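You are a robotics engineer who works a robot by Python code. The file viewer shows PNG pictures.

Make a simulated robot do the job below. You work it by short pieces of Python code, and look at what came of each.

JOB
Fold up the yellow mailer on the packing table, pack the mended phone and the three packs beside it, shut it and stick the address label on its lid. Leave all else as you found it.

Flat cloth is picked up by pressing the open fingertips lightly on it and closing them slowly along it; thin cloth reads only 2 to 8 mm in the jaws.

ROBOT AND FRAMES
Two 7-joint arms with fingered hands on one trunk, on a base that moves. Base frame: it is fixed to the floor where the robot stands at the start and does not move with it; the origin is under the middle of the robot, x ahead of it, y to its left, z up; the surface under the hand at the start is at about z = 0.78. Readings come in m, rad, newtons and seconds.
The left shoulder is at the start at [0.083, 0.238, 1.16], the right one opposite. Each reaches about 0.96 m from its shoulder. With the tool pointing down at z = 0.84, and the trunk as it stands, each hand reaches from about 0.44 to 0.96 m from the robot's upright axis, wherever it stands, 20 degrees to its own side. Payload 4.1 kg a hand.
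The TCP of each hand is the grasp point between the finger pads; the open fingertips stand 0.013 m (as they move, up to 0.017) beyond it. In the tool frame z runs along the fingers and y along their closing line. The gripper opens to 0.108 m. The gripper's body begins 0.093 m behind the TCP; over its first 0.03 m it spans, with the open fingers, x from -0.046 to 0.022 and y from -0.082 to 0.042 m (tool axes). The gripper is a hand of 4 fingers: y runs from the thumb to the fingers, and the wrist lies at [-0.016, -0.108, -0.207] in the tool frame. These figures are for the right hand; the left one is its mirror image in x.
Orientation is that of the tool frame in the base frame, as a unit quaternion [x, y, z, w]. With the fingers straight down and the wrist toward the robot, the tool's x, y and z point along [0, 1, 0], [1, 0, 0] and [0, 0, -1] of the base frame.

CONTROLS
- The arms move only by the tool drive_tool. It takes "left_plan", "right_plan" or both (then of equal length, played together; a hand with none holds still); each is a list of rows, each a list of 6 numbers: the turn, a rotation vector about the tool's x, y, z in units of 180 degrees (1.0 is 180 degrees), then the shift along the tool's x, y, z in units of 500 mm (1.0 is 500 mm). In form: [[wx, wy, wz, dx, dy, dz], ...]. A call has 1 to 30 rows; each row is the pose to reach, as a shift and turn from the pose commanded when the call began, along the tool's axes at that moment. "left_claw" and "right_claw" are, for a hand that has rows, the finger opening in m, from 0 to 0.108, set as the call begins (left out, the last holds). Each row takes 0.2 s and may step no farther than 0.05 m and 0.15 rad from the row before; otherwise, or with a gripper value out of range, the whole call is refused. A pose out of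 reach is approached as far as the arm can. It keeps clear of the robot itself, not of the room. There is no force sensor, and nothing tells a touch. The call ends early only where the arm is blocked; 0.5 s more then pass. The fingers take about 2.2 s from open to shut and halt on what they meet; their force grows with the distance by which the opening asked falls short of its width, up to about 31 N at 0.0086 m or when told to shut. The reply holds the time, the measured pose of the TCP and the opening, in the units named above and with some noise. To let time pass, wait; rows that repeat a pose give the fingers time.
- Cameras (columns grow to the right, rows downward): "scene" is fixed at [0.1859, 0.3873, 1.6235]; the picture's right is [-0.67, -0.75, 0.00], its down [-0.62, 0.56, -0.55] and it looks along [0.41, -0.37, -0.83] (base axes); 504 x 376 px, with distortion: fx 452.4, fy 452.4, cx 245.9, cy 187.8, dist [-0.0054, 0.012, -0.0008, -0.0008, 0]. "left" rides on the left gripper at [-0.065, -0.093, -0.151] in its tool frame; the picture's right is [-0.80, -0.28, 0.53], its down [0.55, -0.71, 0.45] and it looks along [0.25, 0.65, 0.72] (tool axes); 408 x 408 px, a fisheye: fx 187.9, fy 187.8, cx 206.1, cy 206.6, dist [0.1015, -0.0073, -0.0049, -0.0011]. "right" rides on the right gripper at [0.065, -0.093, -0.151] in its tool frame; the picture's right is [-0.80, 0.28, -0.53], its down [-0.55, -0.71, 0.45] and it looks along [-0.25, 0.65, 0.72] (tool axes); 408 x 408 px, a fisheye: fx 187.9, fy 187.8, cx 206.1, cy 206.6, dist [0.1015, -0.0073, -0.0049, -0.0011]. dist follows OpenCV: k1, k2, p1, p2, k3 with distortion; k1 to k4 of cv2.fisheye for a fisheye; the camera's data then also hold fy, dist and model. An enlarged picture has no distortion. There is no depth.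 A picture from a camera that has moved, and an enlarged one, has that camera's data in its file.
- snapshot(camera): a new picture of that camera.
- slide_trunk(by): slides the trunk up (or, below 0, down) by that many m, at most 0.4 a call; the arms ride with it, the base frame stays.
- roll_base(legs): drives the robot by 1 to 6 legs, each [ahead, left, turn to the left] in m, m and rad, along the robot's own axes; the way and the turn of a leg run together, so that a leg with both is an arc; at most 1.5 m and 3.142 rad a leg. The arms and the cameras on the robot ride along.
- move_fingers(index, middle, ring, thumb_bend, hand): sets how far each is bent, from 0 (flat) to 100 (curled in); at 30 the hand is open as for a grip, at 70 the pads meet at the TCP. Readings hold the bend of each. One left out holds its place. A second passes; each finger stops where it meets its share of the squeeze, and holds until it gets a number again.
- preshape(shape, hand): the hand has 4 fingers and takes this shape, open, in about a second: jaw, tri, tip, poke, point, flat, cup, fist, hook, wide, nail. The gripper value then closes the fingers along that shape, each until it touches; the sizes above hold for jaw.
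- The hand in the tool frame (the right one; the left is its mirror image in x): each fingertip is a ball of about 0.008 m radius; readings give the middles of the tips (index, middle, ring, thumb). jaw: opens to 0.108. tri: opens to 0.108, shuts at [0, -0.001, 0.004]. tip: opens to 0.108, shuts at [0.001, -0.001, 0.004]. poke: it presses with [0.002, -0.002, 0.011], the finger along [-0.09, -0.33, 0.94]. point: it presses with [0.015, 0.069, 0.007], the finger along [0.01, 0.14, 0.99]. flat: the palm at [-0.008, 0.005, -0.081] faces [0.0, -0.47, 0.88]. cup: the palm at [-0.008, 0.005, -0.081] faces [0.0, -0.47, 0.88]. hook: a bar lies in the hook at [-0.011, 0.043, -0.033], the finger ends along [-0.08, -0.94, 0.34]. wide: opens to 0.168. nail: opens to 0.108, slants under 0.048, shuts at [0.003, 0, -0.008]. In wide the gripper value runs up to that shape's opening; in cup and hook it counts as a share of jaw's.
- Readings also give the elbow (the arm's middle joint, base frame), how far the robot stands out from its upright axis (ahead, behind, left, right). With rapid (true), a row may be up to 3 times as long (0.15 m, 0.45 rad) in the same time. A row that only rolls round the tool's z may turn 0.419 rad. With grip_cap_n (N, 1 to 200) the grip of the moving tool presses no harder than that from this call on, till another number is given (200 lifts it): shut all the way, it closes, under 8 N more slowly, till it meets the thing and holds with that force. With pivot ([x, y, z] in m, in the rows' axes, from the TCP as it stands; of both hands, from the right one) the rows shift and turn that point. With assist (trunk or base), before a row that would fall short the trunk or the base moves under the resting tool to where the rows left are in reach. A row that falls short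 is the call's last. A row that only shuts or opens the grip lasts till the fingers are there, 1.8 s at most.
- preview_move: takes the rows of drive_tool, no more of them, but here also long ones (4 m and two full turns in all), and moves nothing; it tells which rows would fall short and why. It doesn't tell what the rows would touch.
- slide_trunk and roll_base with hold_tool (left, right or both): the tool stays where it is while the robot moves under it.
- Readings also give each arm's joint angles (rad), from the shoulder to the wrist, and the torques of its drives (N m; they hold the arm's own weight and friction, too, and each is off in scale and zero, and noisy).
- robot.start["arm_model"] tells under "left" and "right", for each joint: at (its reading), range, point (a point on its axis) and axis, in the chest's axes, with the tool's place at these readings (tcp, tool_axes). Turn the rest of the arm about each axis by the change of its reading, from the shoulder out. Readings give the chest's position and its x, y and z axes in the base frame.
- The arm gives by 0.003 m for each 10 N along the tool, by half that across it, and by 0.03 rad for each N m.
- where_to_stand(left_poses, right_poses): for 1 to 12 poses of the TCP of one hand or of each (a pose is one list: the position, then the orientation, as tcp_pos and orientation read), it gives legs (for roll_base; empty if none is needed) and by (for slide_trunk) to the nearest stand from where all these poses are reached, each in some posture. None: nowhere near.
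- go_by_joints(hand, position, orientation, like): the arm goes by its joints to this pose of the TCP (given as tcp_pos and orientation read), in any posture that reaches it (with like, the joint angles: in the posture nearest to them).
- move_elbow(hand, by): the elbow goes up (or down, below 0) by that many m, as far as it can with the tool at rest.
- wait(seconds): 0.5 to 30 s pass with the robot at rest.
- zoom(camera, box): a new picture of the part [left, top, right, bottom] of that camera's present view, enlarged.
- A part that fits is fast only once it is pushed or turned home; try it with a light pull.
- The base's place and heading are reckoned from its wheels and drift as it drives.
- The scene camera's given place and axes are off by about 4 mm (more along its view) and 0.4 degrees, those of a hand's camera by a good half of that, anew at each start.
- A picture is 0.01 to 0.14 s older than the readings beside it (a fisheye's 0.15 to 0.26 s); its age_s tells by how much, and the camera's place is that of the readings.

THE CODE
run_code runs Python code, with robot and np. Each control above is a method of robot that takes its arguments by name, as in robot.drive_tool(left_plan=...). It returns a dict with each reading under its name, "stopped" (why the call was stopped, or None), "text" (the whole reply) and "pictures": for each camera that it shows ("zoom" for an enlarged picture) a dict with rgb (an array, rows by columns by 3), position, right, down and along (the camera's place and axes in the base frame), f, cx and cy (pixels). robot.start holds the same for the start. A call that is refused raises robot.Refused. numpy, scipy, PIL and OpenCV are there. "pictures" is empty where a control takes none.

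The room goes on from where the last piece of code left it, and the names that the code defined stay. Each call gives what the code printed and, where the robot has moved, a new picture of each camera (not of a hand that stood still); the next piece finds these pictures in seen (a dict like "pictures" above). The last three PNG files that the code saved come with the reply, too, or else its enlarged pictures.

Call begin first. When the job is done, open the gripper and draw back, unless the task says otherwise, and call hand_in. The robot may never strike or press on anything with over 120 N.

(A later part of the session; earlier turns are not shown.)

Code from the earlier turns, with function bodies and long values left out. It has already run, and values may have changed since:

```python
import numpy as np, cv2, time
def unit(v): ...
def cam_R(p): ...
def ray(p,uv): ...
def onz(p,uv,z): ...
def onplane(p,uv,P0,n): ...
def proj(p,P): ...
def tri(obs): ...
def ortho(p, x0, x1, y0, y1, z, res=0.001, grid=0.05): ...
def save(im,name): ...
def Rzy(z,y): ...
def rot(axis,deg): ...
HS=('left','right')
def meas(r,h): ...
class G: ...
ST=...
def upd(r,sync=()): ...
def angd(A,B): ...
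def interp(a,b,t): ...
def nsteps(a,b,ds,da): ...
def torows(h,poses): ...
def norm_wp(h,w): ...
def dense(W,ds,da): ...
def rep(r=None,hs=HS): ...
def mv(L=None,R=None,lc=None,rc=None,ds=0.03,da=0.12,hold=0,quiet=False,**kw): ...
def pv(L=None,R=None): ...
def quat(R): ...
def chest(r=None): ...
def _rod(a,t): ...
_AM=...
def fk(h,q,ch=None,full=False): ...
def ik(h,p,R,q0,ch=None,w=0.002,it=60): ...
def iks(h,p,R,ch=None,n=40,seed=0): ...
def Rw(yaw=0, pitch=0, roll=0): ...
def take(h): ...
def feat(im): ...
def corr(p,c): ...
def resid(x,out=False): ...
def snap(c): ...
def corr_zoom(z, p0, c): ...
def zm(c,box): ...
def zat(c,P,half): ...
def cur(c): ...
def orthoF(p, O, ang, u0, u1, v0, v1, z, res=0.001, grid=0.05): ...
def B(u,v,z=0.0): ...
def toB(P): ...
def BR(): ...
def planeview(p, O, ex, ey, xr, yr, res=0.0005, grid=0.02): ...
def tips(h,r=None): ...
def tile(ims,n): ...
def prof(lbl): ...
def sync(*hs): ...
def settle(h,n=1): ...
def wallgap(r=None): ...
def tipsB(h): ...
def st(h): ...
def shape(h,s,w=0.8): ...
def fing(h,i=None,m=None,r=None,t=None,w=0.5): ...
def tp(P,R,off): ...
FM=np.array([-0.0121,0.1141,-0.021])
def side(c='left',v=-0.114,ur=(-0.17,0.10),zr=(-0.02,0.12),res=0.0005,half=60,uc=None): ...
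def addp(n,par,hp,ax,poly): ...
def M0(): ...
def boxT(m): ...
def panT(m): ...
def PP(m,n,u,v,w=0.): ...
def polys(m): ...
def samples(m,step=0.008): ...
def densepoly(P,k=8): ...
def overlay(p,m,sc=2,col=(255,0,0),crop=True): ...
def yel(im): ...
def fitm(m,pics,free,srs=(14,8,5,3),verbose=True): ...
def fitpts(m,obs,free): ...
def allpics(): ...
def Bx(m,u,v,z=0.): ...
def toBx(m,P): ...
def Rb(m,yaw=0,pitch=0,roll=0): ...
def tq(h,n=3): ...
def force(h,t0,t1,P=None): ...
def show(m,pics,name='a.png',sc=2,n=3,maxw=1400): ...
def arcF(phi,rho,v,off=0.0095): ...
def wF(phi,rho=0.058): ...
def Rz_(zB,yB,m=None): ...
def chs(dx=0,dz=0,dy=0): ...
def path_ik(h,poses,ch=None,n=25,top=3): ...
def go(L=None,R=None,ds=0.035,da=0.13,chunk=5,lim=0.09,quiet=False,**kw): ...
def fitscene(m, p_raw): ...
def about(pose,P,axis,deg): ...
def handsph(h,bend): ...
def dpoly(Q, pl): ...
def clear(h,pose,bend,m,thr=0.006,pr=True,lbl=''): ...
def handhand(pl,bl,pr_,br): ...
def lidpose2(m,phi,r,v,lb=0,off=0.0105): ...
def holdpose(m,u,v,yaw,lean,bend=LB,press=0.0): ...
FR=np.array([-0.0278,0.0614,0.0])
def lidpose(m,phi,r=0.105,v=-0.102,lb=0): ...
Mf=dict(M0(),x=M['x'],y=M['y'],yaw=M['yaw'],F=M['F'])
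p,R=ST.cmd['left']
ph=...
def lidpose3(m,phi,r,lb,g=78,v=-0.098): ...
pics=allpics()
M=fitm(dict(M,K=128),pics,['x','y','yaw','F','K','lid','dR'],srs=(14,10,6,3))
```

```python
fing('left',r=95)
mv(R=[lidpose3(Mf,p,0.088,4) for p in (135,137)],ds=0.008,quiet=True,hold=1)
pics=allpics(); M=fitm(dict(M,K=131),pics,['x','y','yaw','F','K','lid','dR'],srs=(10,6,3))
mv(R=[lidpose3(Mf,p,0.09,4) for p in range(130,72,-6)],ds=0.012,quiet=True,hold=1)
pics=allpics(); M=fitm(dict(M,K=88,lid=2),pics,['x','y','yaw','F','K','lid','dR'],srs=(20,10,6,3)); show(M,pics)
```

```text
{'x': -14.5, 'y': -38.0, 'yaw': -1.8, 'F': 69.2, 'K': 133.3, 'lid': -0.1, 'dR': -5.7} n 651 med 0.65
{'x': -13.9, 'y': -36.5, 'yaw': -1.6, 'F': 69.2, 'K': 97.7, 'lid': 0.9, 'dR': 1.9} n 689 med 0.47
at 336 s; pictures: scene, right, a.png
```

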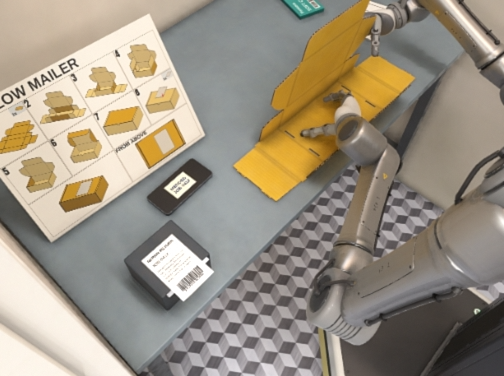

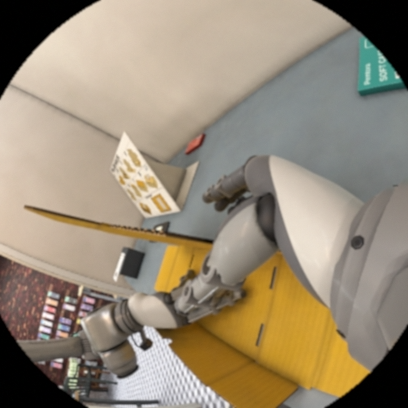

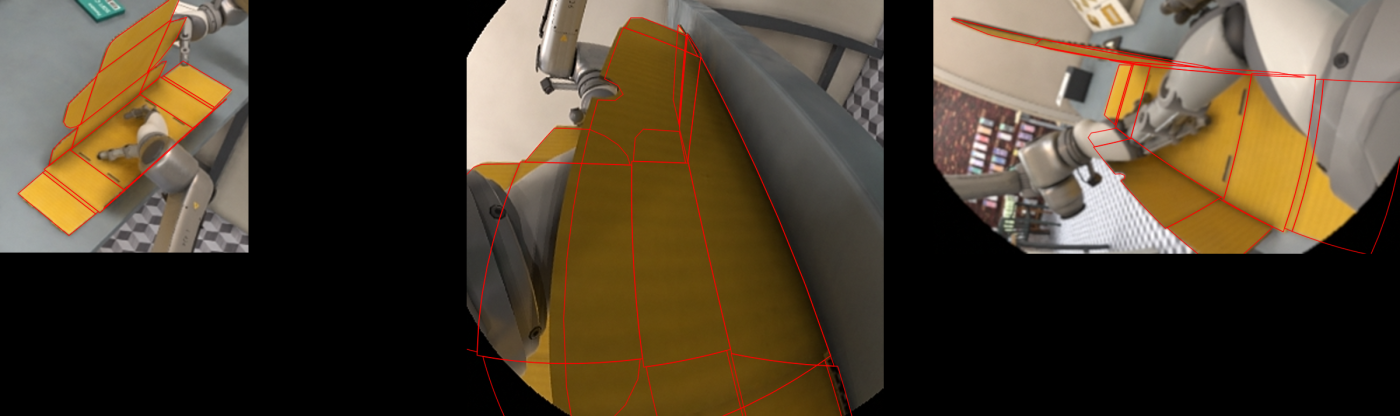

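```python
Mf.update(x=M['x'],y=M['y'],yaw=M['yaw'])
TT=np.array([-0.0068,-0.0608,0.0027])
def thpose(phi):
    P=PP(dict(Mf,K=phi),'lid',0.073+0.10,-0.104,0.0100); return tp(P,Rz_([0.3,1,-0.12],[1,0,0.05],Mf),TT)
clear('right',thpose(100),[30]*4,M,thr=0.005); clear('right',thpose(80),[30]*4,dict(M,K=80),thr=0.005); print(handhand(ST.cmd['left'],[10,25,95,10],thpose(115),[30]*4))
pv(R=[thpose(112),thpose(76)])
mv(R=thpose(110),ds=0.015,da=0.08,quiet=True)
for ph in (86,78):
    mv(R=[thpose(p) for p in (100,ph)],ds=0.006,quiet=True); pics=allpics(); m1=fitm(dict(M,K=ph),pics,['x','y','yaw','K','lid','dR'])
    mv(R=thpose(106),ds=0.006,quiet=True); pics=allpics(); M=fitm(dict(M,K=ph+8),pics,['x','y','yaw','K','lid','dR'])
    if M['K']<90.5: break
```

```text
{'lid:tT': 2, 'dR:tB': -4, 'dR:tM': -3, 'dR:tT': 3}
 {'lid:tT': -2, 'dR:tB': -4, 'dR:tM': -3, 'dR:tT': -1}
('mP', 'tT', 66)
every row is in reach
right fingertips at the last pose, as now bent (base frame): [[0.824, -0.415, 0.906], [0.825, -0.418, 0.887], [0.825, -0.424, 0.87], [0.705, -0.392, 0.88]]
{'x': -14.0, 'y': -36.7, 'yaw': -1.7, 'K': 83.6, 'lid': -0.2, 'dR': -3.1} n 577 med 0.55
{'x': -13.9, 'y': -36.9, 'yaw': -1.6, 'K': 90.2, 'lid': 0.1, 'dR': 3.3} n 564 med 0.52
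at 342 s; pictures: scene, right
```

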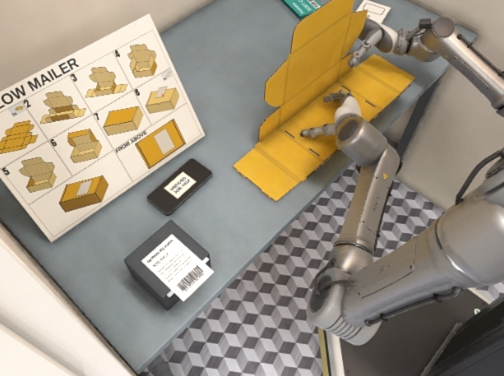

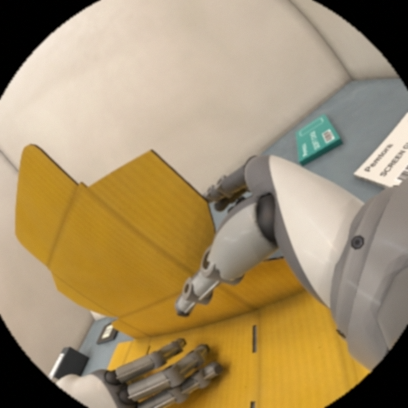

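```python
for ph in (74,64):
    mv(R=[thpose(p) for p in np.linspace(95,ph,5)],ds=0.008,quiet=True); pics=allpics(); m1=fitm(dict(M,K=ph-2),pics,['x','y','yaw','K','lid','dR'])
    mv(R=[thpose(85),thpose(104)],ds=0.008,quiet=True); pics=allpics(); M=fitm(dict(M,K=87),pics,['x','y','yaw','K','lid','dR'])
    if M['K']<88.5: break
```

```text
{'x': -13.7, 'y': -36.8, 'yaw': -1.5, 'K': 72.9, 'lid': -1.1, 'dR': -3.7} n 581 med 0.57
{'x': -13.8, 'y': -35.1, 'yaw': -1.6, 'K': 88.9, 'lid': -2.7, 'dR': 2.7} n 562 med 0.57
{'x': -13.7, 'y': -37.9, 'yaw': -1.6, 'K': 61.2, 'lid': -0.2, 'dR': -0.9} n 577 med 0.59
{'x': -13.7, 'y': -35.1, 'yaw': -1.6, 'K': 75.4, 'lid': -2.0, 'dR': 2.8} n 549 med 0.5
at 352 s; pictures: scene
```

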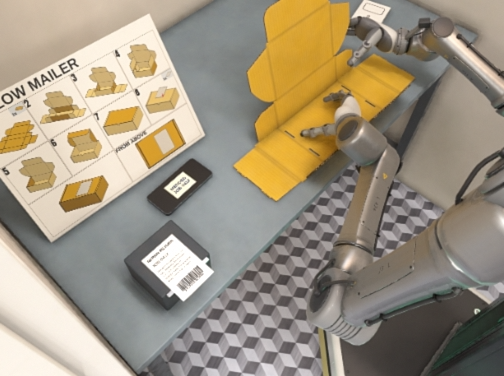

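```python
Mf.update(x=M['x'],y=-37,yaw=M['yaw'])
mv(R=[lidpose3(Mf,74,0.095,2)],ds=0.012,da=0.08,quiet=True)
mv(R=[lidpose3(Mf,p,0.089,4) for p in (80,90,100,110,118,124,128)],ds=0.01,quiet=True,hold=1)
pics=allpics(); M=fitm(dict(M,K=123,lid=4),pics,['x','y','yaw','F','K','lid','dR'],srs=(14,10,6,3)); Mf.update(x=M['x'],yaw=M['yaw'])
mv(R=[lidpose3(Mf,p,0.09,4) for p in range(122,70,-6)],ds=0.012,quiet=True,hold=1)
pics=allpics(); M=fitm(dict(M,K=88,lid=1),pics,['x','y','yaw','F','K','lid','dR','dL'],srs=(20,10,6,3)); show(M,pics)
```

```text
{'x': -14.2, 'y': -37.9, 'yaw': -1.9, 'F': 69.6, 'K': 118.7, 'lid': 7.1, 'dR': 7.4} n 927 med 0.56
{'x': -14.4, 'y': -35.8, 'yaw': -2.0, 'F': 68.8, 'K': 93.3, 'lid': -3.0, 'dR': 0.0, 'dL': -1.7} n 652 med 0.57
at 360 s; pictures: scene, right, a.png
```

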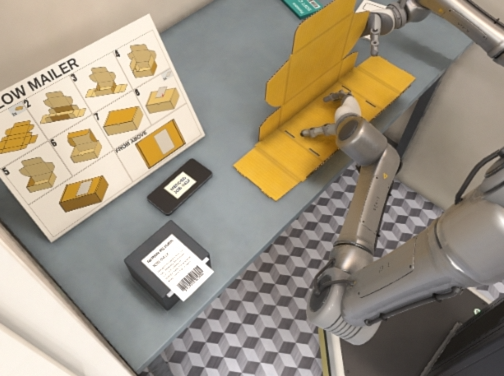

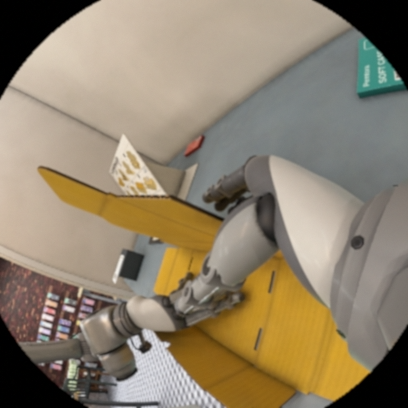

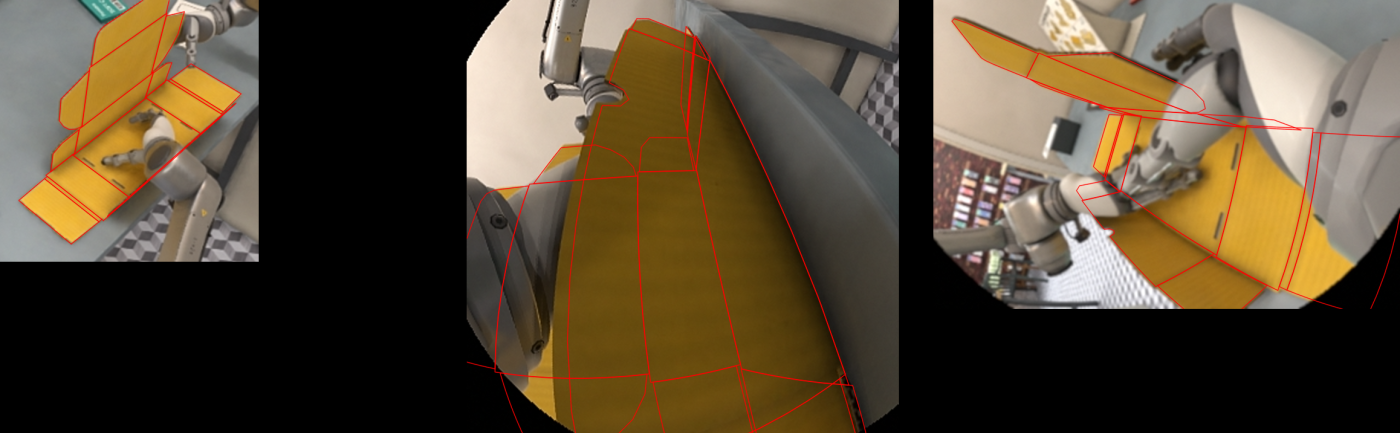

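```python
Mf=dict(M); p,R=ST.cmd['right']
go(R=[(p+BR()@[0.0,-0.10,0.02],R),(B(-0.02,-0.30,0.14),Rw(55,15))],quiet=True)
shape('right','flat',0)
mv(L=[holdpose(Mf,0.014,0.02,-90,45,press=-0.008),holdpose(Mf,0.016,0.02,-90,12,press=-0.012)],da=0.08,quiet=True)
fing('left',20,14,22,15,w=0.8); LB=[20,14,22,15]
mv(L=holdpose(Mf,0.012,0.0,-90,8,LB,press=-0.008),quiet=True); settle('left'); t0=tq('left',2)
mv(L=holdpose(Mf,0.012,0.0,-90,8,LB,press=0.007),ds=0.006,hold=1,quiet=True); st('left'); print(force('left',t0,tq('left',1)))
pics=allpics(); M=fitm(dict(M,F=75),pics,['x','y','yaw','F','K','lid']); show(M,pics)
clear('left',meas(ST.last,'left'),LB,dict(M,F=125),thr=0.01); print(wallgap())
```

```text
left tcpB [ -0.7 -32.3   4.2] err [0.8 1.4 3.3] ang 0.6 tips [[-15.9, -115.7, 11.0], [6.8, -125.1, 10.1], [25.5, -108.8, 12.0], [10.9, 40.6, 9.3]] bend [16.0, 14.0, 22.0, 0.0] op 0.1437
[-1.3  4.8 11. ]
{'x': -15.1, 'y': -38.1, 'yaw': -2.2, 'F': 70.5, 'K': 90.5, 'lid': 0.3} n 653 med 0.38
 {'base:iT': 0, 'base:mT': 4, 'base:rT': 3, 'base:tT': 1, 'lid:fore': 8, 'tuck:fore': 9, 'dL:fore': 8, 'table:iT': 1, 'table:mT': 6, 'table:rT': 5, 'table:tT': 3}
{'left': 0.218, 'right': 0.135}
at 375 s; pictures: scene, right, left, a.png
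```

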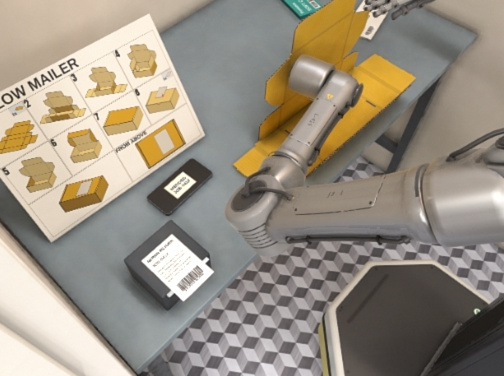

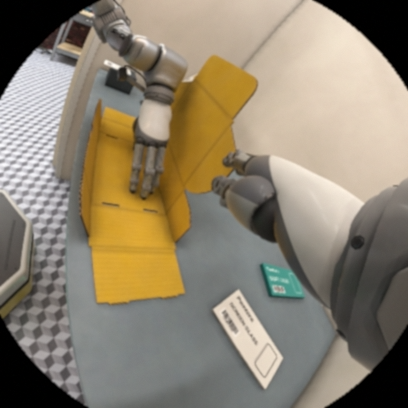

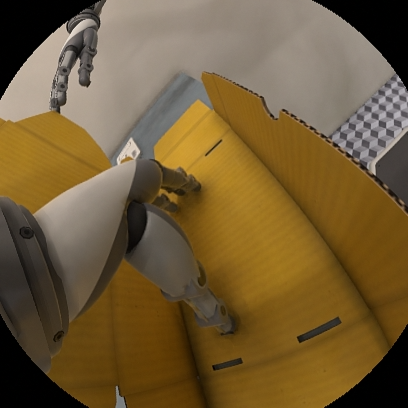

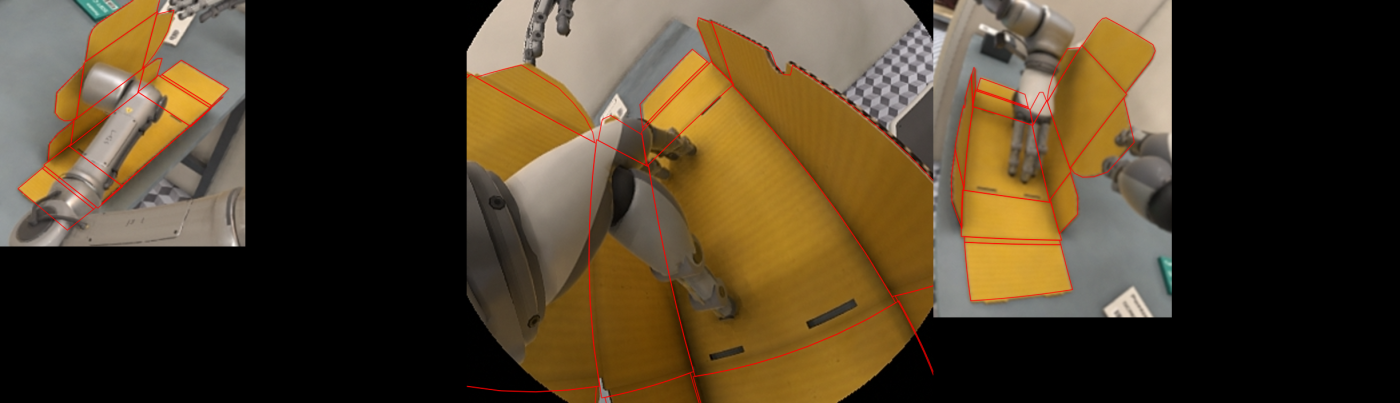

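```python
def wF(phi,rho=0.057,v=-0.015): 
    pit=np.interp(phi,[60,90,140],[15,12,0])
    return tp(arcF(phi,rho,v),Rb(M,35,pit),FM)
w0=wF(55,0.06)
print(handhand(ST.cmd['left'],LB,wF(125),[0,0,0,70]))
go(R=[tp(Bx(M,-0.16,-0.16,0.13),Rb(M,40,15),FM),tp(Bx(M,-0.15,-0.03,0.06),Rb(M,35,15),FM),w0]); settle('right')
def foldF(ph):
    global M
    mv(R=[wF(p) for p in np.arange(ph,64,-7)[::-1]],quiet=True,hold=1)
    pics=allpics(); m1=fitm(dict(M,F=ph-1),pics,['x','y','yaw','F'])
    mv(R=[wF(p) for p in np.arange(ph-8,58,-8)],quiet=True)
    pics=allpics(); M=fitm(dict(M,F=ph-36),pics,['x','y','yaw','F','K','lid']); return pics
pics=foldF(120)
```

```text
('iP', 'rT', 24)
STOP: stopped in row 1 (right hand): the arm was blocked; the commanded pose is now the measured one | 
right p [ 0.6303 -0.5551  0.9168] err_mm [161.3 -20.5  34.2] ang 10.9 open 0.1034 q [ 0.    1.14 -0.12  2.16  1.53 -0.89 -0.49] elb [ 0.25 -0.83  1.08]
{'x': -15.4, 'y': -7.5, 'yaw': -8.4, 'F': 144.2} n 117 med 1.12
{'x': -5.1, 'y': -10.7, 'yaw': -19.8, 'F': 58.0, 'K': 86.8, 'lid': -2.5} n 413 med 0.49
at 383 s; pictures: scene, right, left
```

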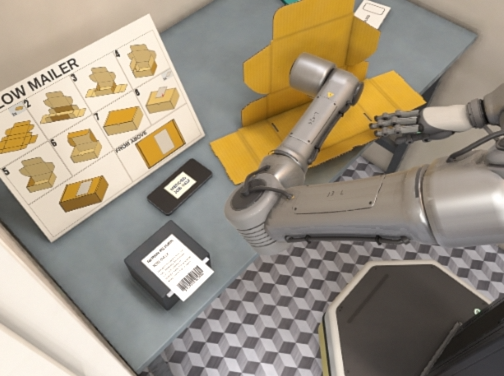

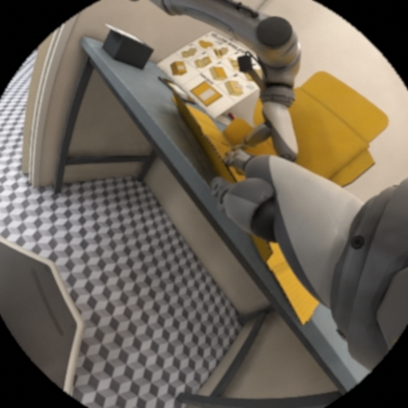

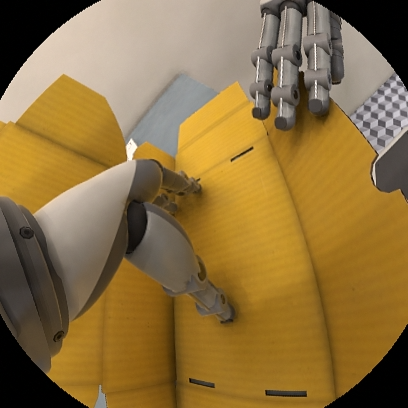

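```python
src=r'''
class Halt(Exception): pass
_mv0=mv if '_mv0' not in globals() else _mv0
def posture(h,poses,q=None,ch=None):
    q=np.array(ST.last[h+'_joint angles']) if q is None else q; rg=_AM[h]['rg']; c,C=ch or chest(); out=[]
    for p,R in poses:
        q,e=ik(h,p,R,q,ch); pts=fk(h,q,ch,True)[2]; mg=np.minimum(q-rg[:,0],rg[:,1]-q); el=toB(pts[3])
        out.append((e,mg.min(),int(mg.argmin())+1,q[3],np.linalg.norm((pts[5]-c)[:2]),((0.685-el[1]) if h=='left' else (el[1]+0.605))-0.08))
    o=np.array(out); i=o[:,1].argmin()
    return dict(err=round(o[:,0].max(),4),mg=round(o[i,1],2),j=int(o[i,2]),q4max=round(o[:,3].max(),2),q4min=round(o[:,3].min(),2),wr=round(o[:,4].min(),2),gap=round(o[:,5].min(),2))
def mv(L=None,R=None,force_=False,**kw):
    W={h:norm_wp(h,w) for h,w in (('left',L),('right',R)) if w is not None}
    if W and not force_:
        D=dense(W,0.03,0.12)
        for h in D:
            if len(D[h])==1 and np.linalg.norm(D[h][0][0]-ST.cmd[h][0])<0.01: continue
            c=posture(h,D[h])
            if c['err']>0.002 or c['mg']<0.10 or c['q4max']>2.33 or c['wr']<0.2 or c['gap']<0.06: raise Halt('posture %s %s'%(h,c))
    r=_mv0(L=L,R=R,**kw)
    if not ST.ok: raise Halt('stopped')
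    g=wallgap()
    if min(g.values())<0.07: print('WALLGAP',g)
    return r
'''
open('h11.py','w').write(src); exec(src)
rep(); print(wallgap(),ST.last['stands out']); st('left'); st('right')
r=robot.preview_move(right_plan=[[0,0,0,0,0,-0.02]]); print(r)
pics=allpics(); M=fitm(dict(M,x=-10,y=-35,yaw=-22,F=35,K=88),pics,['x','y','yaw','F','K','lid'],srs=(25,18,12,8,5,3)); show(M,pics)
```

```text
left p [ 0.6248 -0.2865  0.7907] err_mm [0.8 1.1 9.8] ang 1.1 open 0.1251 q [ 0.77  0.45 -1.18  1.82  0.9  -0.96 -0.28] elb [0.43 0.11 1.01]
right p [ 0.4155 -0.3666  0.7801] err_mm [0.9 1.3 0.6] ang 0.4 open 0.0001 q [-0.6   0.36 -0.6   2.43  0.03 -0.84 -0.08] elb [-0.01 -0.61  0.94]
{'left': 0.222, 'right': 0.228} [0.559, 0.289, 0.409, 0.412]
left tcpB [ -0.6 -32.7  10.7] err [0.9 1.  9.8] ang 1.1 tips [[-13.8, -110.4, 12.9], [6.4, -125.5, 16.1], [25.3, -109.4, 18.3], [9.5, 27.5, 10.6]] bend [19.0, 14.0, 22.0, 15.0] op 0.1251
right tcpB [-216.   -94.6    0.1] err [1.1 1.2 0.6] ang 0.4 tips [[-142.4, -34.2, 52.3], [-120.2, -48.5, 48.9], [-116.4, -73.5, 52.0], [-186.2, -59.2, 41.8]] bend [0.0, 0.0, 0.0, 70.0] op 0.0001
{'stopped': None, 'text': 'every row is in reach\nright fingertips at the last pose, as now bent (base frame): [[0.48, -0.302, 0.842], [0.504, -0.314, 0.839], [0.51, -0.339, 0.841], [0.439, -0.331, 0.831]]', 'every row is in reach': '', 'right fingertips at the last pose, as now bent (base frame)': [[0.48, -0.302, 0.842], [0.504, -0.314, 0.839], [0.51, -0.339, 0.841], [0.439, -0.331, 0.831]], 'pictures': {}}
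{'x': -5.3, 'y': -10.5, 'yaw': -19.9, 'F': 39.0, 'K': 86.6, 'lid': -2.3} n 470 med 0.53
at 383 s; pictures: scene, a.png
```

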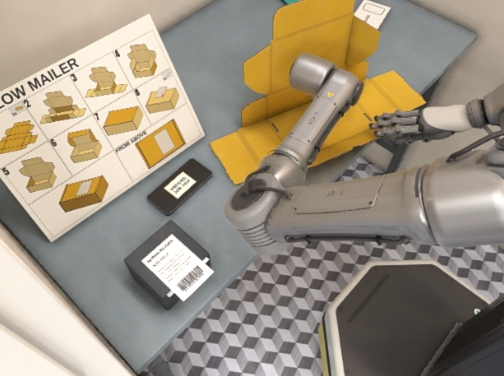

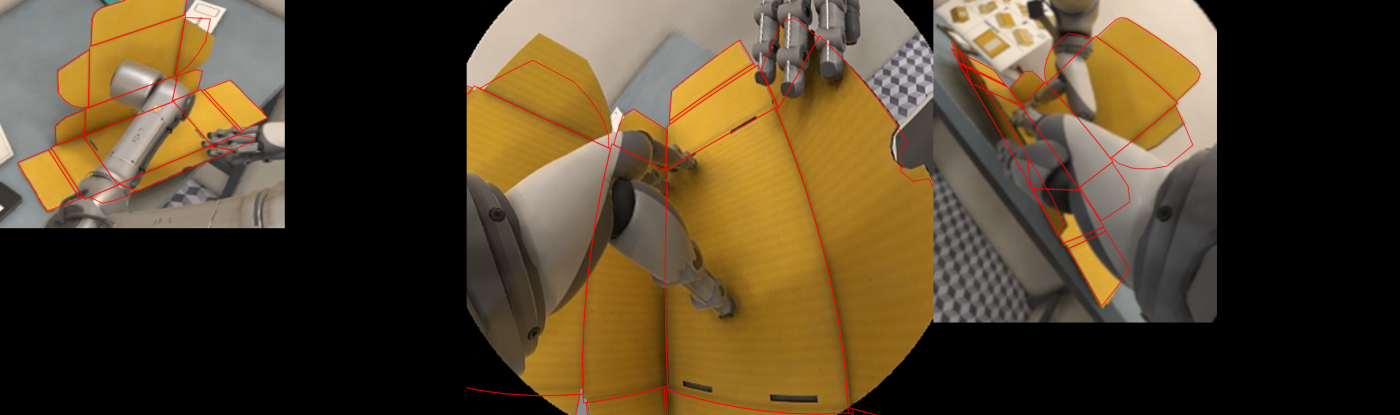

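```python
r=upd(robot.slide_trunk(by=0.10),HS); print(r['stopped'],r['chest position'])
r=upd(robot.roll_base(legs=[[-0.07,0.0,0]]),HS); print(r['stopped'],r['robot x, y, heading']); sync('left','right'); rep()
pics=allpics(); M=fitm(dict(M,F=50,dR=35),pics[1:],['x','y','yaw','F','K','lid','dR','eFR'],srs=(18,12,8,5,3)); fitm(M,pics[:1],['x','y','yaw']); show(M,pics)
```

```text
None [0.102, -0.257, 1.3453]
None [0.0316, -0.2637, 0.079]
left p [ 0.5562 -0.2914  0.8864] err_mm [0. 0. 0.] ang 0.0 open 0.1178 q [ 0.76  0.46 -1.18  1.82  0.9  -0.95 -0.29] elb [0.35 0.11 1.1 ]
right p [ 0.3453 -0.3707  0.8794] err_mm [0. 0. 0.] ang 0.0 open 0.1036 q [-0.61  0.35 -0.6   2.43  0.04 -0.84 -0.09] elb [-0.08 -0.61  1.03]
{'x': -9.1, 'y': -12.0, 'yaw': -19.4, 'F': 47.2, 'K': 84.9, 'lid': -0.5, 'dR': 54.1, 'eFR': 1.7} n 381 med 0.35
{'x': -7.0, 'y': -10.8, 'yaw': -19.6} n 160 med 0.43
at 387 s; pictures: scene, right, left, a.png
```

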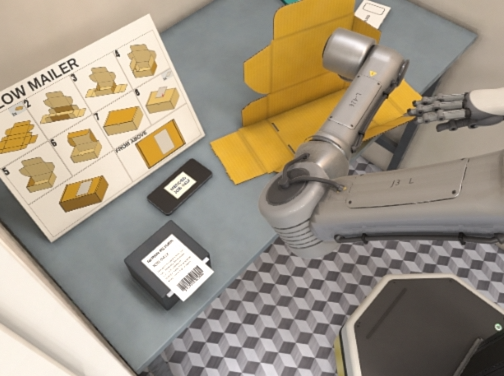

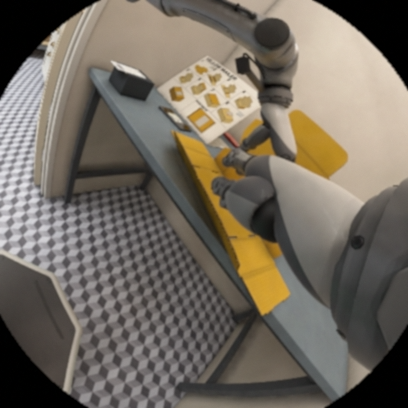

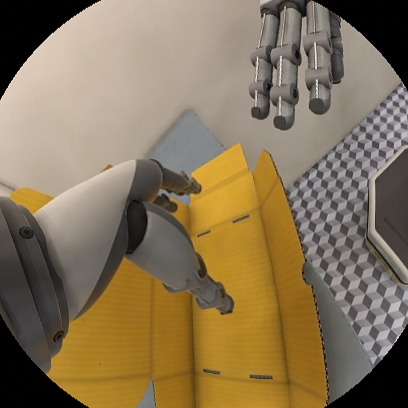

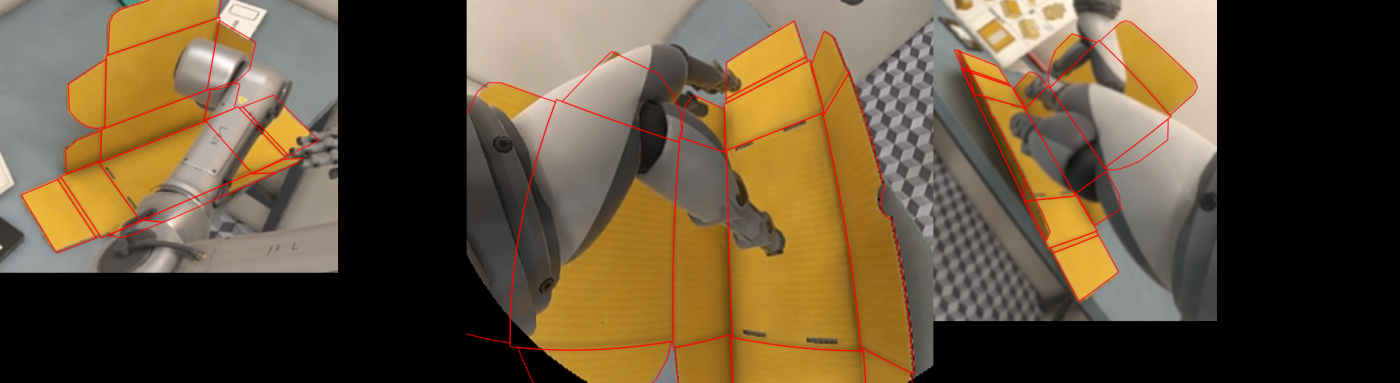

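```python
fitscene(M,robot.snapshot(camera='scene')['pictures']['scene'])
Mf=dict(M)
def placeL(u,v,lean=8,press=0.007):
    global LB
    LB=[20,14,22,15]; hp=holdpose(M,u,v,-90,lean,LB); p,R=ST.cmd['left']
    if toB(p)[2]<0.03: mv(L=(p+[0,0,0.022],R),quiet=True)
    p,R=ST.cmd['left']; zc=max(p[2],hp[0][2]+0.015)
    fing('left',*LB,w=0.5)
    go(L=[(np.r_[hp[0][:2],zc],hp[1]),(hp[0]+[0,0,0.010],hp[1])],quiet=True); settle('left'); t0=tq('left',2)
    mv(L=holdpose(M,u,v,-90,lean,LB,press=press),ds=0.006,hold=1,quiet=True); st('left'); print('F',force('left',t0,tq('left',1)),wallgap())
print(clear('left',holdpose(M,0.012,0,-90,8,[20,14,22,15]),[20,14,22,15],M,thr=0.01,pr=False))
placeL(0.012,0.0)
pics=allpics(); M=fitm(M,pics,['x','y','yaw','F','K','lid','dR'])
def wF(phi,rho=0.057,v=-0.015): 
    pit=np.interp(phi,[30,90,140],[25,12,0])
    return tp(arcF(phi,rho,v),Rb(M,45,pit),FM)
w=[tp(Bx(M,-0.19,-0.02,0.10),Rb(M,45,20),FM),tp(Bx(M,-0.17,-0.015,0.03),Rb(M,45,25),FM),wF(35,0.066)]
print(posture('right',w+[wF(p) for p in range(40,125,10)])); print(toBx(M,tips('right')))
for x in w+[wF(120)]: clear('right',x,[0,0,0,100],M,thr=0.005)
print(handhand(ST.cmd['left'],LB,wF(125),[0,0,0,100]))
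```

```text
{'x': -7.0, 'y': -10.8, 'yaw': -19.6} n 160 med 0.44
[ 0.0037  0.0008  0.0047 -0.0025 -0.01    0.0008]
{'base:iT': 2, 'base:mT': 7, 'base:rT': 5, 'base:tT': 1, 'table:iT': 4, 'table:mT': 8, 'table:rT': 7, 'table:tT': 3}
left tcpB [  3.8 -13.7   4.8] err [-0.   0.2  3.9] ang 0.5 tips [[-32.9, -85.6, 9.4], [-16.8, -104.4, 11.0], [5.9, -94.6, 12.9], [36.2, 52.4, 8.7]] bend [19.0, 14.0, 22.0, 0.0] op 0.1387
F [ 0.7  4.6 16.3] {'left': 0.287, 'right': 0.232}
{'x': -8.6, 'y': -12.4, 'yaw': -19.4, 'F': 46.4, 'K': 82.3, 'lid': 3.6, 'dR': 55.2} n 549 med 0.39
{'err': np.float64(0.0002), 'mg': np.float64(0.4), 'j': 4, 'q4max': np.float64(2.12), 'q4min': np.float64(1.81), 'wr': np.float64(0.2), 'gap': np.float64(0.33)}
[[-0.1875 -0.0848  0.151 ]
 [-0.1608 -0.0921  0.1482]
 [-0.1489 -0.1144  0.1513]
 [-0.2189 -0.1245  0.1416]]
 {}
 {}
 {}
 {'F:tM': 2, 'F:tT': 0}
('iP', 'rT', 20)
at 394 s; pictures: scene, left
```

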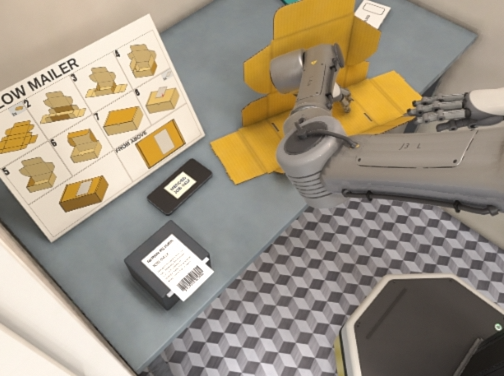

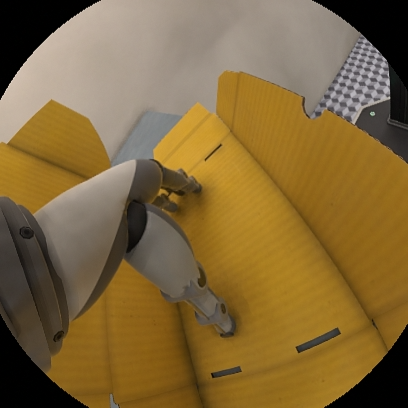

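```python
FRg=np.array([-0.0346,0.1051,-0.0261])
def wF(phi,rho=0.057,v=-0.02): 
    pit=np.interp(phi,[30,90,140],[25,10,-3])
    return tp(arcF(phi,rho,v),Rb(M,55,pit),FRg)
w=[tp(Bx(M,-0.165,-0.05,0.09),Rb(M,55,20),FRg),tp(Bx(M,-0.165,-0.02,0.03),Rb(M,55,25),FRg),wF(35,0.066)]
print(posture('right',w+[wF(p) for p in range(40,125,10)]))
for x in w+[wF(120)]: clear('right',x,[0,0,0,100],M,thr=0.005)
D=dense({'right':norm_wp('right',w[0])},0.02,0.1)['right']
for i in range(0,len(D),2): mv(R=D[i:i+2],force_=True,quiet=True)
rep(None,['right']); mv(R=w[1:]); settle('right')
def foldF(ph,lo=64):
    global M
    mv(R=[wF(p) for p in np.arange(ph,lo,-7)[::-1]],quiet=True,hold=1)
    pics=allpics(); m1=fitm(dict(M,F=ph-1),pics,['x','y','yaw','F'])
    mv(R=[wF(p) for p in np.arange(ph-8,62,-8)],quiet=True)
    pics=allpics(); M=fitm(dict(M,F=ph-36),pics,['x','y','yaw','F','K','lid']); return pics
pics=foldF(120,38); show(M,pics)
```

```text
{'err': np.float64(0.0001), 'mg': np.float64(0.37), 'j': 4, 'q4max': np.float64(2.14), 'q4min': np.float64(1.85), 'wr': np.float64(0.25), 'gap': np.float64(0.27)}
 {}
 {}
 {}
 {'F:tM': 5, 'F:tT': 1}
right p [ 0.3526 -0.3081  0.8105] err_mm [ 0.5 -1.8  1. ] ang 0.3 open 0.1036 q [-0.57  0.25 -0.67  2.15  0.02 -0.56 -0.17] elb [-0.07 -0.57  1.02]
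right p [ 0.3939 -0.2845  0.7467] err_mm [-0.3 -1.8  1.3] ang 0.2 open 0.1036 q [-0.44  0.2  -0.65  1.86  0.09 -0.34 -0.19] elb [-0.03 -0.56  0.99]
{'x': -8.1, 'y': -13.8, 'yaw': -19.1, 'F': 119.9} n 417 med 0.47
{'x': -8.0, 'y': -12.3, 'yaw': -19.3, 'F': 75.4, 'K': 82.4, 'lid': 3.8} n 462 med 0.57
at 404 s; pictures: scene, right, a.png
```

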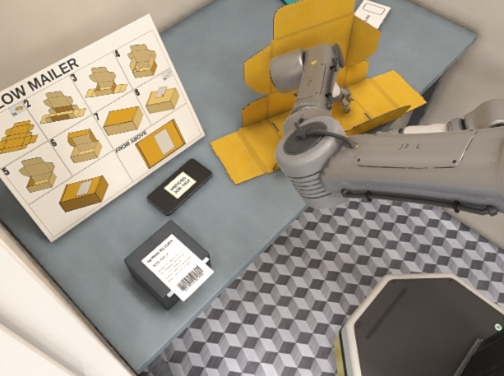

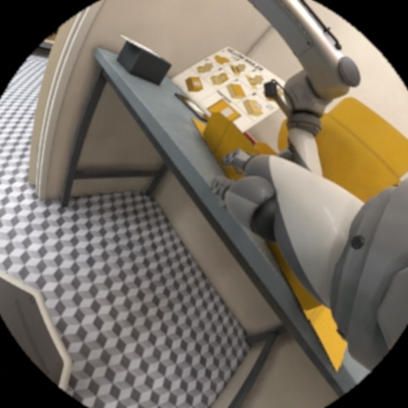

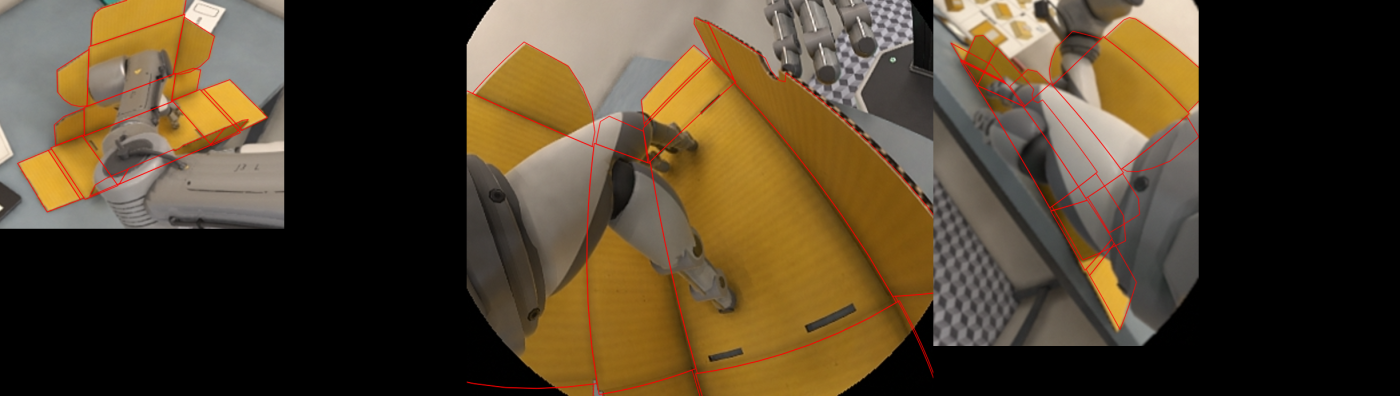

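```python
clear('left',meas(ST.last,'left'),LB,dict(M,F=134),thr=0.008); print(handhand(ST.cmd['left'],LB,wF(134),[0,0,0,100]))
pics=foldF(134,70)
```

```text
{'base:iT': 1, 'base:mT': 5, 'base:rT': 4, 'base:tT': 1, 'F:iP': 7, 'F:iM': 7, 'table:iT': 2, 'table:mT': 7, 'table:rT': 6, 'table:tT': 3}
('iP', 'rT', 29)
{'x': -7.7, 'y': -13.0, 'yaw': -19.3, 'F': 129.7} n 455 med 0.43
{'x': -7.9, 'y': -12.6, 'yaw': -19.3, 'F': 87.5, 'K': 84.7, 'lid': 0.1} n 453 med 0.54
at 409 s; pictures: scene, right
```

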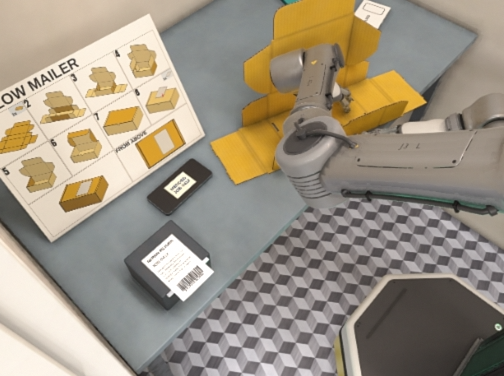

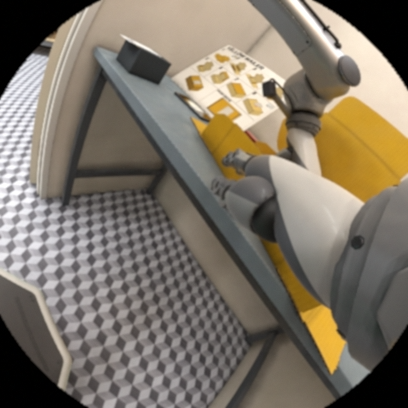

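```python
go(R=[tp(Bx(M,-0.15,-0.06,0.08),Rb(M,55,12),FRg),tp(Bx(M,-0.13,-0.22,0.10),Rb(M,55,20),FRg)],quiet=True)
placeL(0.008,0.085,lean=10)
shape('right','jaw',0); mv(rc=0.05,quiet=True)
pics=allpics(); M=fitm(M,pics,['x','y','yaw','F','K','lid','dR','dL'])
def flapgrip(m,al,over=0,r=0.040,back=0.0):
    mm=dict(m,dR=al); P=PP(mm,'dR',0.235,-0.107-r-back); a=np.radians(al+over)
    return (P,Rz_([np.sin(a),np.cos(a),-0.25],[np.cos(a),-np.sin(a),0],m))
w=[flapgrip(M,M['dR'],back=0.07)]+[flapgrip(M,a,over=-8 if a<45 else 0) for a in np.arange(M['dR'],-25,-10)]
print(toBx(M,ST.cmd['right'][0]),toBx(M,w[0][0]))
D=dense({'right':w},0.03,0.12)['right']; print(posture('right',D))
print([min(list(clear('right',x,[51]*4,M,thr=0.05,pr=False).values())+[50]) for x in D[:-12]])
show(M,pics)
```

```text
left tcpB [31.6 68.1  5.6] err [2.1 1.1 4.7] ang 0.7 tips [[-7.8, -6.3, 11.0], [10.6, -22.5, 12.1], [33.3, -12.6, 14.6], [64.5, 134.8, 10.4]] bend [16.0, 14.0, 22.0, 1.0] op 0.143
F [ 0.4  3.9 12. ] {'left': 0.238, 'right': 0.094}
{'x': -8.7, 'y': -14.1, 'yaw': -19.7, 'F': 87.9, 'K': 78.8, 'lid': 8.0, 'dR': 56.9, 'dL': 5.6} n 585 med 0.6
[-0.2076 -0.2736  0.0395] [-0.0017 -0.1672  0.1652]
{'err': np.float64(0.0053), 'mg': np.float64(0.03), 'j': 2, 'q4max': np.float64(2.19), 'q4min': np.float64(0.98), 'wr': np.float64(0.33), 'gap': np.float64(0.08)}
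[50, 50, 50, 50, 50, 50, 50, 50, 50, 50, 43, 39, 38, 44, 50, 50, 47, 41, 27, 23, 23, 20, 16, 13, 10, 6]
at 423 s; pictures: scene, right, left, a.png
```

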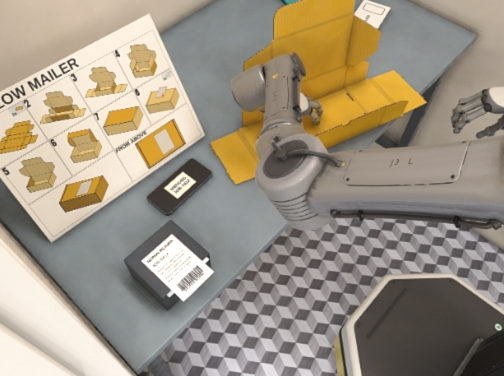

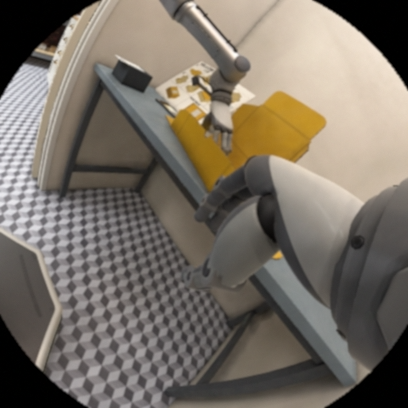

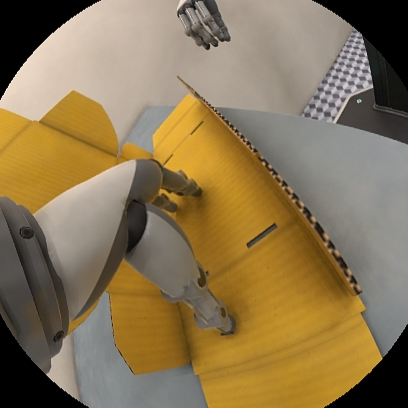

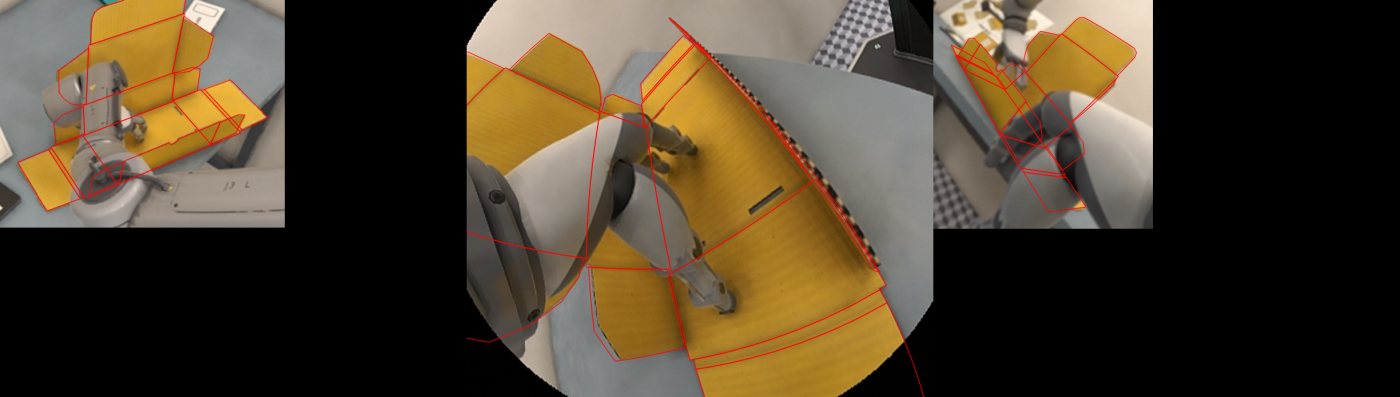

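```python
src=r'''
def ikn(h,p,R,q0,ch=None,steps=3):
    q,e=ik(h,p,R,q0,ch); rg=_AM[h]['rg']
    for k in range(steps):
        pp,RR,pts,axs=fk(h,q,ch,True); J=np.vstack([np.cross(axs,pp-pts).T,axs.T]); n=np.linalg.svd(J)[2][-1]
        def cost(q):
            mg=np.minimum(q-rg[:,0],rg[:,1]-q); return (np.maximum(0,0.45-mg)**2).sum()
        c0=cost(q)
        if c0<1e-6: break
        best=min((cost(q+s*n),s) for s in (-0.08,0.08))
        if best[0]>=c0: break
        q,e=ik(h,p,R,q+best[1]*n,ch)
    return q,e
def posture(h,poses,q=None,ch=None):
    q=np.array(ST.last[h+'_joint angles']) if q is None else q; rg=_AM[h]['rg']; c,C=ch or chest(); out=[]
    for p,R in poses:
        q,e=ikn(h,p,R,q,ch); pts=fk(h,q,ch,True)[2]; mg=np.minimum(q-rg[:,0],rg[:,1]-q); el=toB(pts[3])
        out.append((e,mg.min(),int(mg.argmin())+1,q[3],np.linalg.norm((pts[5]-c)[:2]),((0.685-el[1]) if h=='left' else (el[1]+0.605))-0.08))
    o=np.array(out); i=o[:,1].argmin(); f=lambda x,n=2: round(float(x),n)
    return dict(err=f(o[:,0].max(),4),mg=f(o[i,1]),j=int(o[i,2]),q4max=f(o[:,3].max()),q4min=f(o[:,3].min()),wr=f(o[:,4].min()),gap=f(o[:,5].min()),qend=np.round(q,2).tolist())
def pathclear(h,w,bend,m,start=None,ds=0.015):
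    cur=start or ST.cmd[h]; best=(99,None)
    for x in norm_wp(h,w):
        k=nsteps(cur,x,ds,0.1)
        for j in range(k):
            c=clear(h,interp(cur,x,(j+1)/k),bend,m,thr=0.04,pr=False)
            if c:
                key=min(c,key=c.get)
                if c[key]<best[0]: best=(c[key],key)
        cur=x
    return best
'''
open('h12.py','w').write(src); exec(src)
upd(robot.move_elbow(hand='right',by=-0.08)); rep(None,['right']); print(wallgap())
M.update(K=84,lid=2,dL=0)
w=[flapgrip(M,M['dR'],back=0.07)]+[flapgrip(M,a,over=-8 if a<45 else 0) for a in np.arange(M['dR'],-25,-10)]
print(posture('right',dense({'right':w},0.03,0.12)['right']))
go(R=w[0],chunk=3); settle('right')
pics=allpics(); M=fitm(M,pics,['x','y','yaw','K','lid','dR']); show(M,pics)
```

```text
right p [ 0.3471 -0.4783  0.8211] err_mm [2.7 1.7 1.6] ang 0.4 open 0.0502 q [-0.68  0.04  0.07  2.3   0.95 -1.03 -1.04] elb [-0.1  -0.51  1.03]
{'left': 0.239, 'right': 0.331}
{'err': 0.0055, 'mg': 0.03, 'j': 2, 'q4max': 2.28, 'q4min': 0.99, 'wr': 0.32, 'gap': 0.09, 'qend': [0.45, 0.73, -0.76, 0.99, -0.43, 0.92, 2.52]}
Traceback (most recent call last):
  File "code65", line 39, in <module>
    go(R=w[0],chunk=3); settle('right')
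    ~~^^^^^^^^^^^^^^^^
Halt: posture right {'err': 0.0078, 'mg': 0.03, 'j': 2, 'q4max': 2.04, 'q4min': 1.81, 'wr': 0.32, 'gap': 0.33, 'qend': [-0.38, 0.03, -0.33, 1.81, -1.5, -0.57, 2.84]}
at 429 s; pictures: scene, right
```

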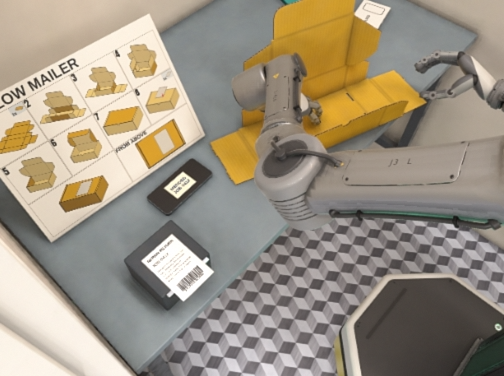

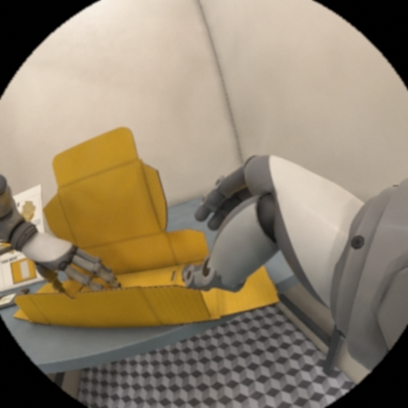

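```python
rep(None,['right']); print(toBx(M,ST.cmd['right'][0]))
def flapgrip(m,al,over=0,r=0.042,back=0.0,dn=35):
    mm=dict(m,dR=al); P=PP(mm,'dR',0.24,-0.107-r); a=np.radians(al+over); R=Rz_([np.sin(a),np.cos(a),-np.tan(np.radians(dn))],[np.cos(a),-np.sin(a),0],m)
    return (P-R[:,2]*back,R)
for dn in (30,40,50):
    w=[flapgrip(M,M['dR'],back=0.06,dn=dn)]+[flapgrip(M,a,over=-8 if a<45 else 0,dn=dn) for a in np.arange(M['dR'],-25,-10)]
    print(dn,posture('right',dense({'right':w},0.03,0.12)['right']),pathclear('right',w[:2],[51]*4,M))
```

```text
right p [ 0.4884 -0.4461  0.9015] err_mm [-21.6  -4.8 -13.9] ang 12.0 open 0.0502 q [-0.59 -0.09 -0.19  2.09  0.16 -0.12  0.6 ] elb [-0.07 -0.46  1.01]
[-0.0575 -0.1938  0.1354]
30 {'err': 0.0001, 'mg': 0.05, 'j': 2, 'q4max': 1.99, 'q4min': 1.37, 'wr': 0.32, 'gap': 0.02, 'qend': [0.74, 1.05, -1.43, 1.37, 0.21, 0.51, 2.08]} (23, 'dR:iT')
40 {'err': 0.0002, 'mg': 0.06, 'j': 2, 'q4max': 2.04, 'q4min': 1.62, 'wr': 0.33, 'gap': 0.01, 'qend': [1.08, 1.12, -1.87, 1.62, 0.92, 0.33, 1.46]} (23, 'dR:iT')
50 {'err': 0.0002, 'mg': 0.07, 'j': 2, 'q4max': 2.07, 'q4min': 1.75, 'wr': 0.33, 'gap': 0.03, 'qend': [0.53, 1.0, -0.81, 1.75, 1.37, -0.55, 0.58]} (23, 'dR:iT')
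at 429 s; pictures: none, as the robot has not moved
```

```python
print(ST.last['text']); print(ST.last['stopped']); r=robot.wait(seconds=0.5); rep(r)
```

```text
time_s: 429.5
left_tcp_pos: [0.6498, -0.1824, 0.7869]
left_orientation: [0.988, -0.127, 0.087, 0.012]
left_opening: 0.1332
left_shape: fingers
left_bend: [18.0, 14.0, 22.0, 9.0]
left_fingertips: [[-0.0072, 0.0789, -0.0046], [0.0114, 0.0925, -0.0042], [0.0297, 0.0756, -0.0036], [0.0075, -0.068, -0.0008]]
left_joint angles: [0.846, 0.426, -1.122, 1.204, 1.564, -0.918, -1.342]
left_joint torques: [24.0, 3.41, 2.78, 2.17, 0.01, -0.05, 0.21]
left_elbow: [0.384, 0.0952, 1.1253]
right_tcp_pos: [0.4884, -0.4461, 0.9015]
right_orientation: [0.729, 0.46, 0.504, -0.042]
right_opening: 0.0502
right_shape: jaw
right_bend: [51.0, 52.0, 51.0, 51.0]
right_fingertips: [[0.0088, 0.0328, 0.004], [-0.0102, 0.0315, 0.0037], [-0.0269, 0.0333, 0.0004], [-0.0022, -0.0323, 0.0032]]
right_joint angles: [-0.586, -0.086, -0.194, 2.086, 0.164, -0.122, 0.602]
right_joint torques: [-2.34, -3.49, 0.03, 10.66, -0.85, 1.3, -0.26]
right_elbow: [-0.0683, -0.4594, 1.0082]
right hand out of reach, approached as far as the arm can: row 2 (row 2: the arm would meet the robot's body; short by 0.011 m and 0.087 rad)
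right joints allow a turn about the tool's z of: [0.0, -4.712]
trunk travel left (down, up): [-0.851, 0.089]
robot x, y, heading: [0.0318, -0.2637, 0.079]
stands out: [0.693, 0.289, 0.407, 0.317]
chest position: [0.0303, -0.2636, 1.3441]
chest axes: [[0.9967, 0.0813, -0.0011], [-0.0813, 0.9967, 0.0002], [0.0012, -0.0001, 1.0]]
None
left p [ 0.6501 -0.1825  0.7868] err_mm [3.8 2.1 5.9] ang 0.9 open 0.1356 q [ 0.85  0.43 -1.12  1.21  1.56 -0.92 -1.34] elb [0.38 0.1  1.13]
right p [ 0.4886 -0.4457  0.9016] err_mm [-21.4  -4.4 -13.8] ang 12.1 open 0.0502 q [-0.59 -0.09 -0.19  2.09  0.16 -0.12  0.6 ] elb [-0.07 -0.46  1.01]
at 430 s; pictures: scene
```

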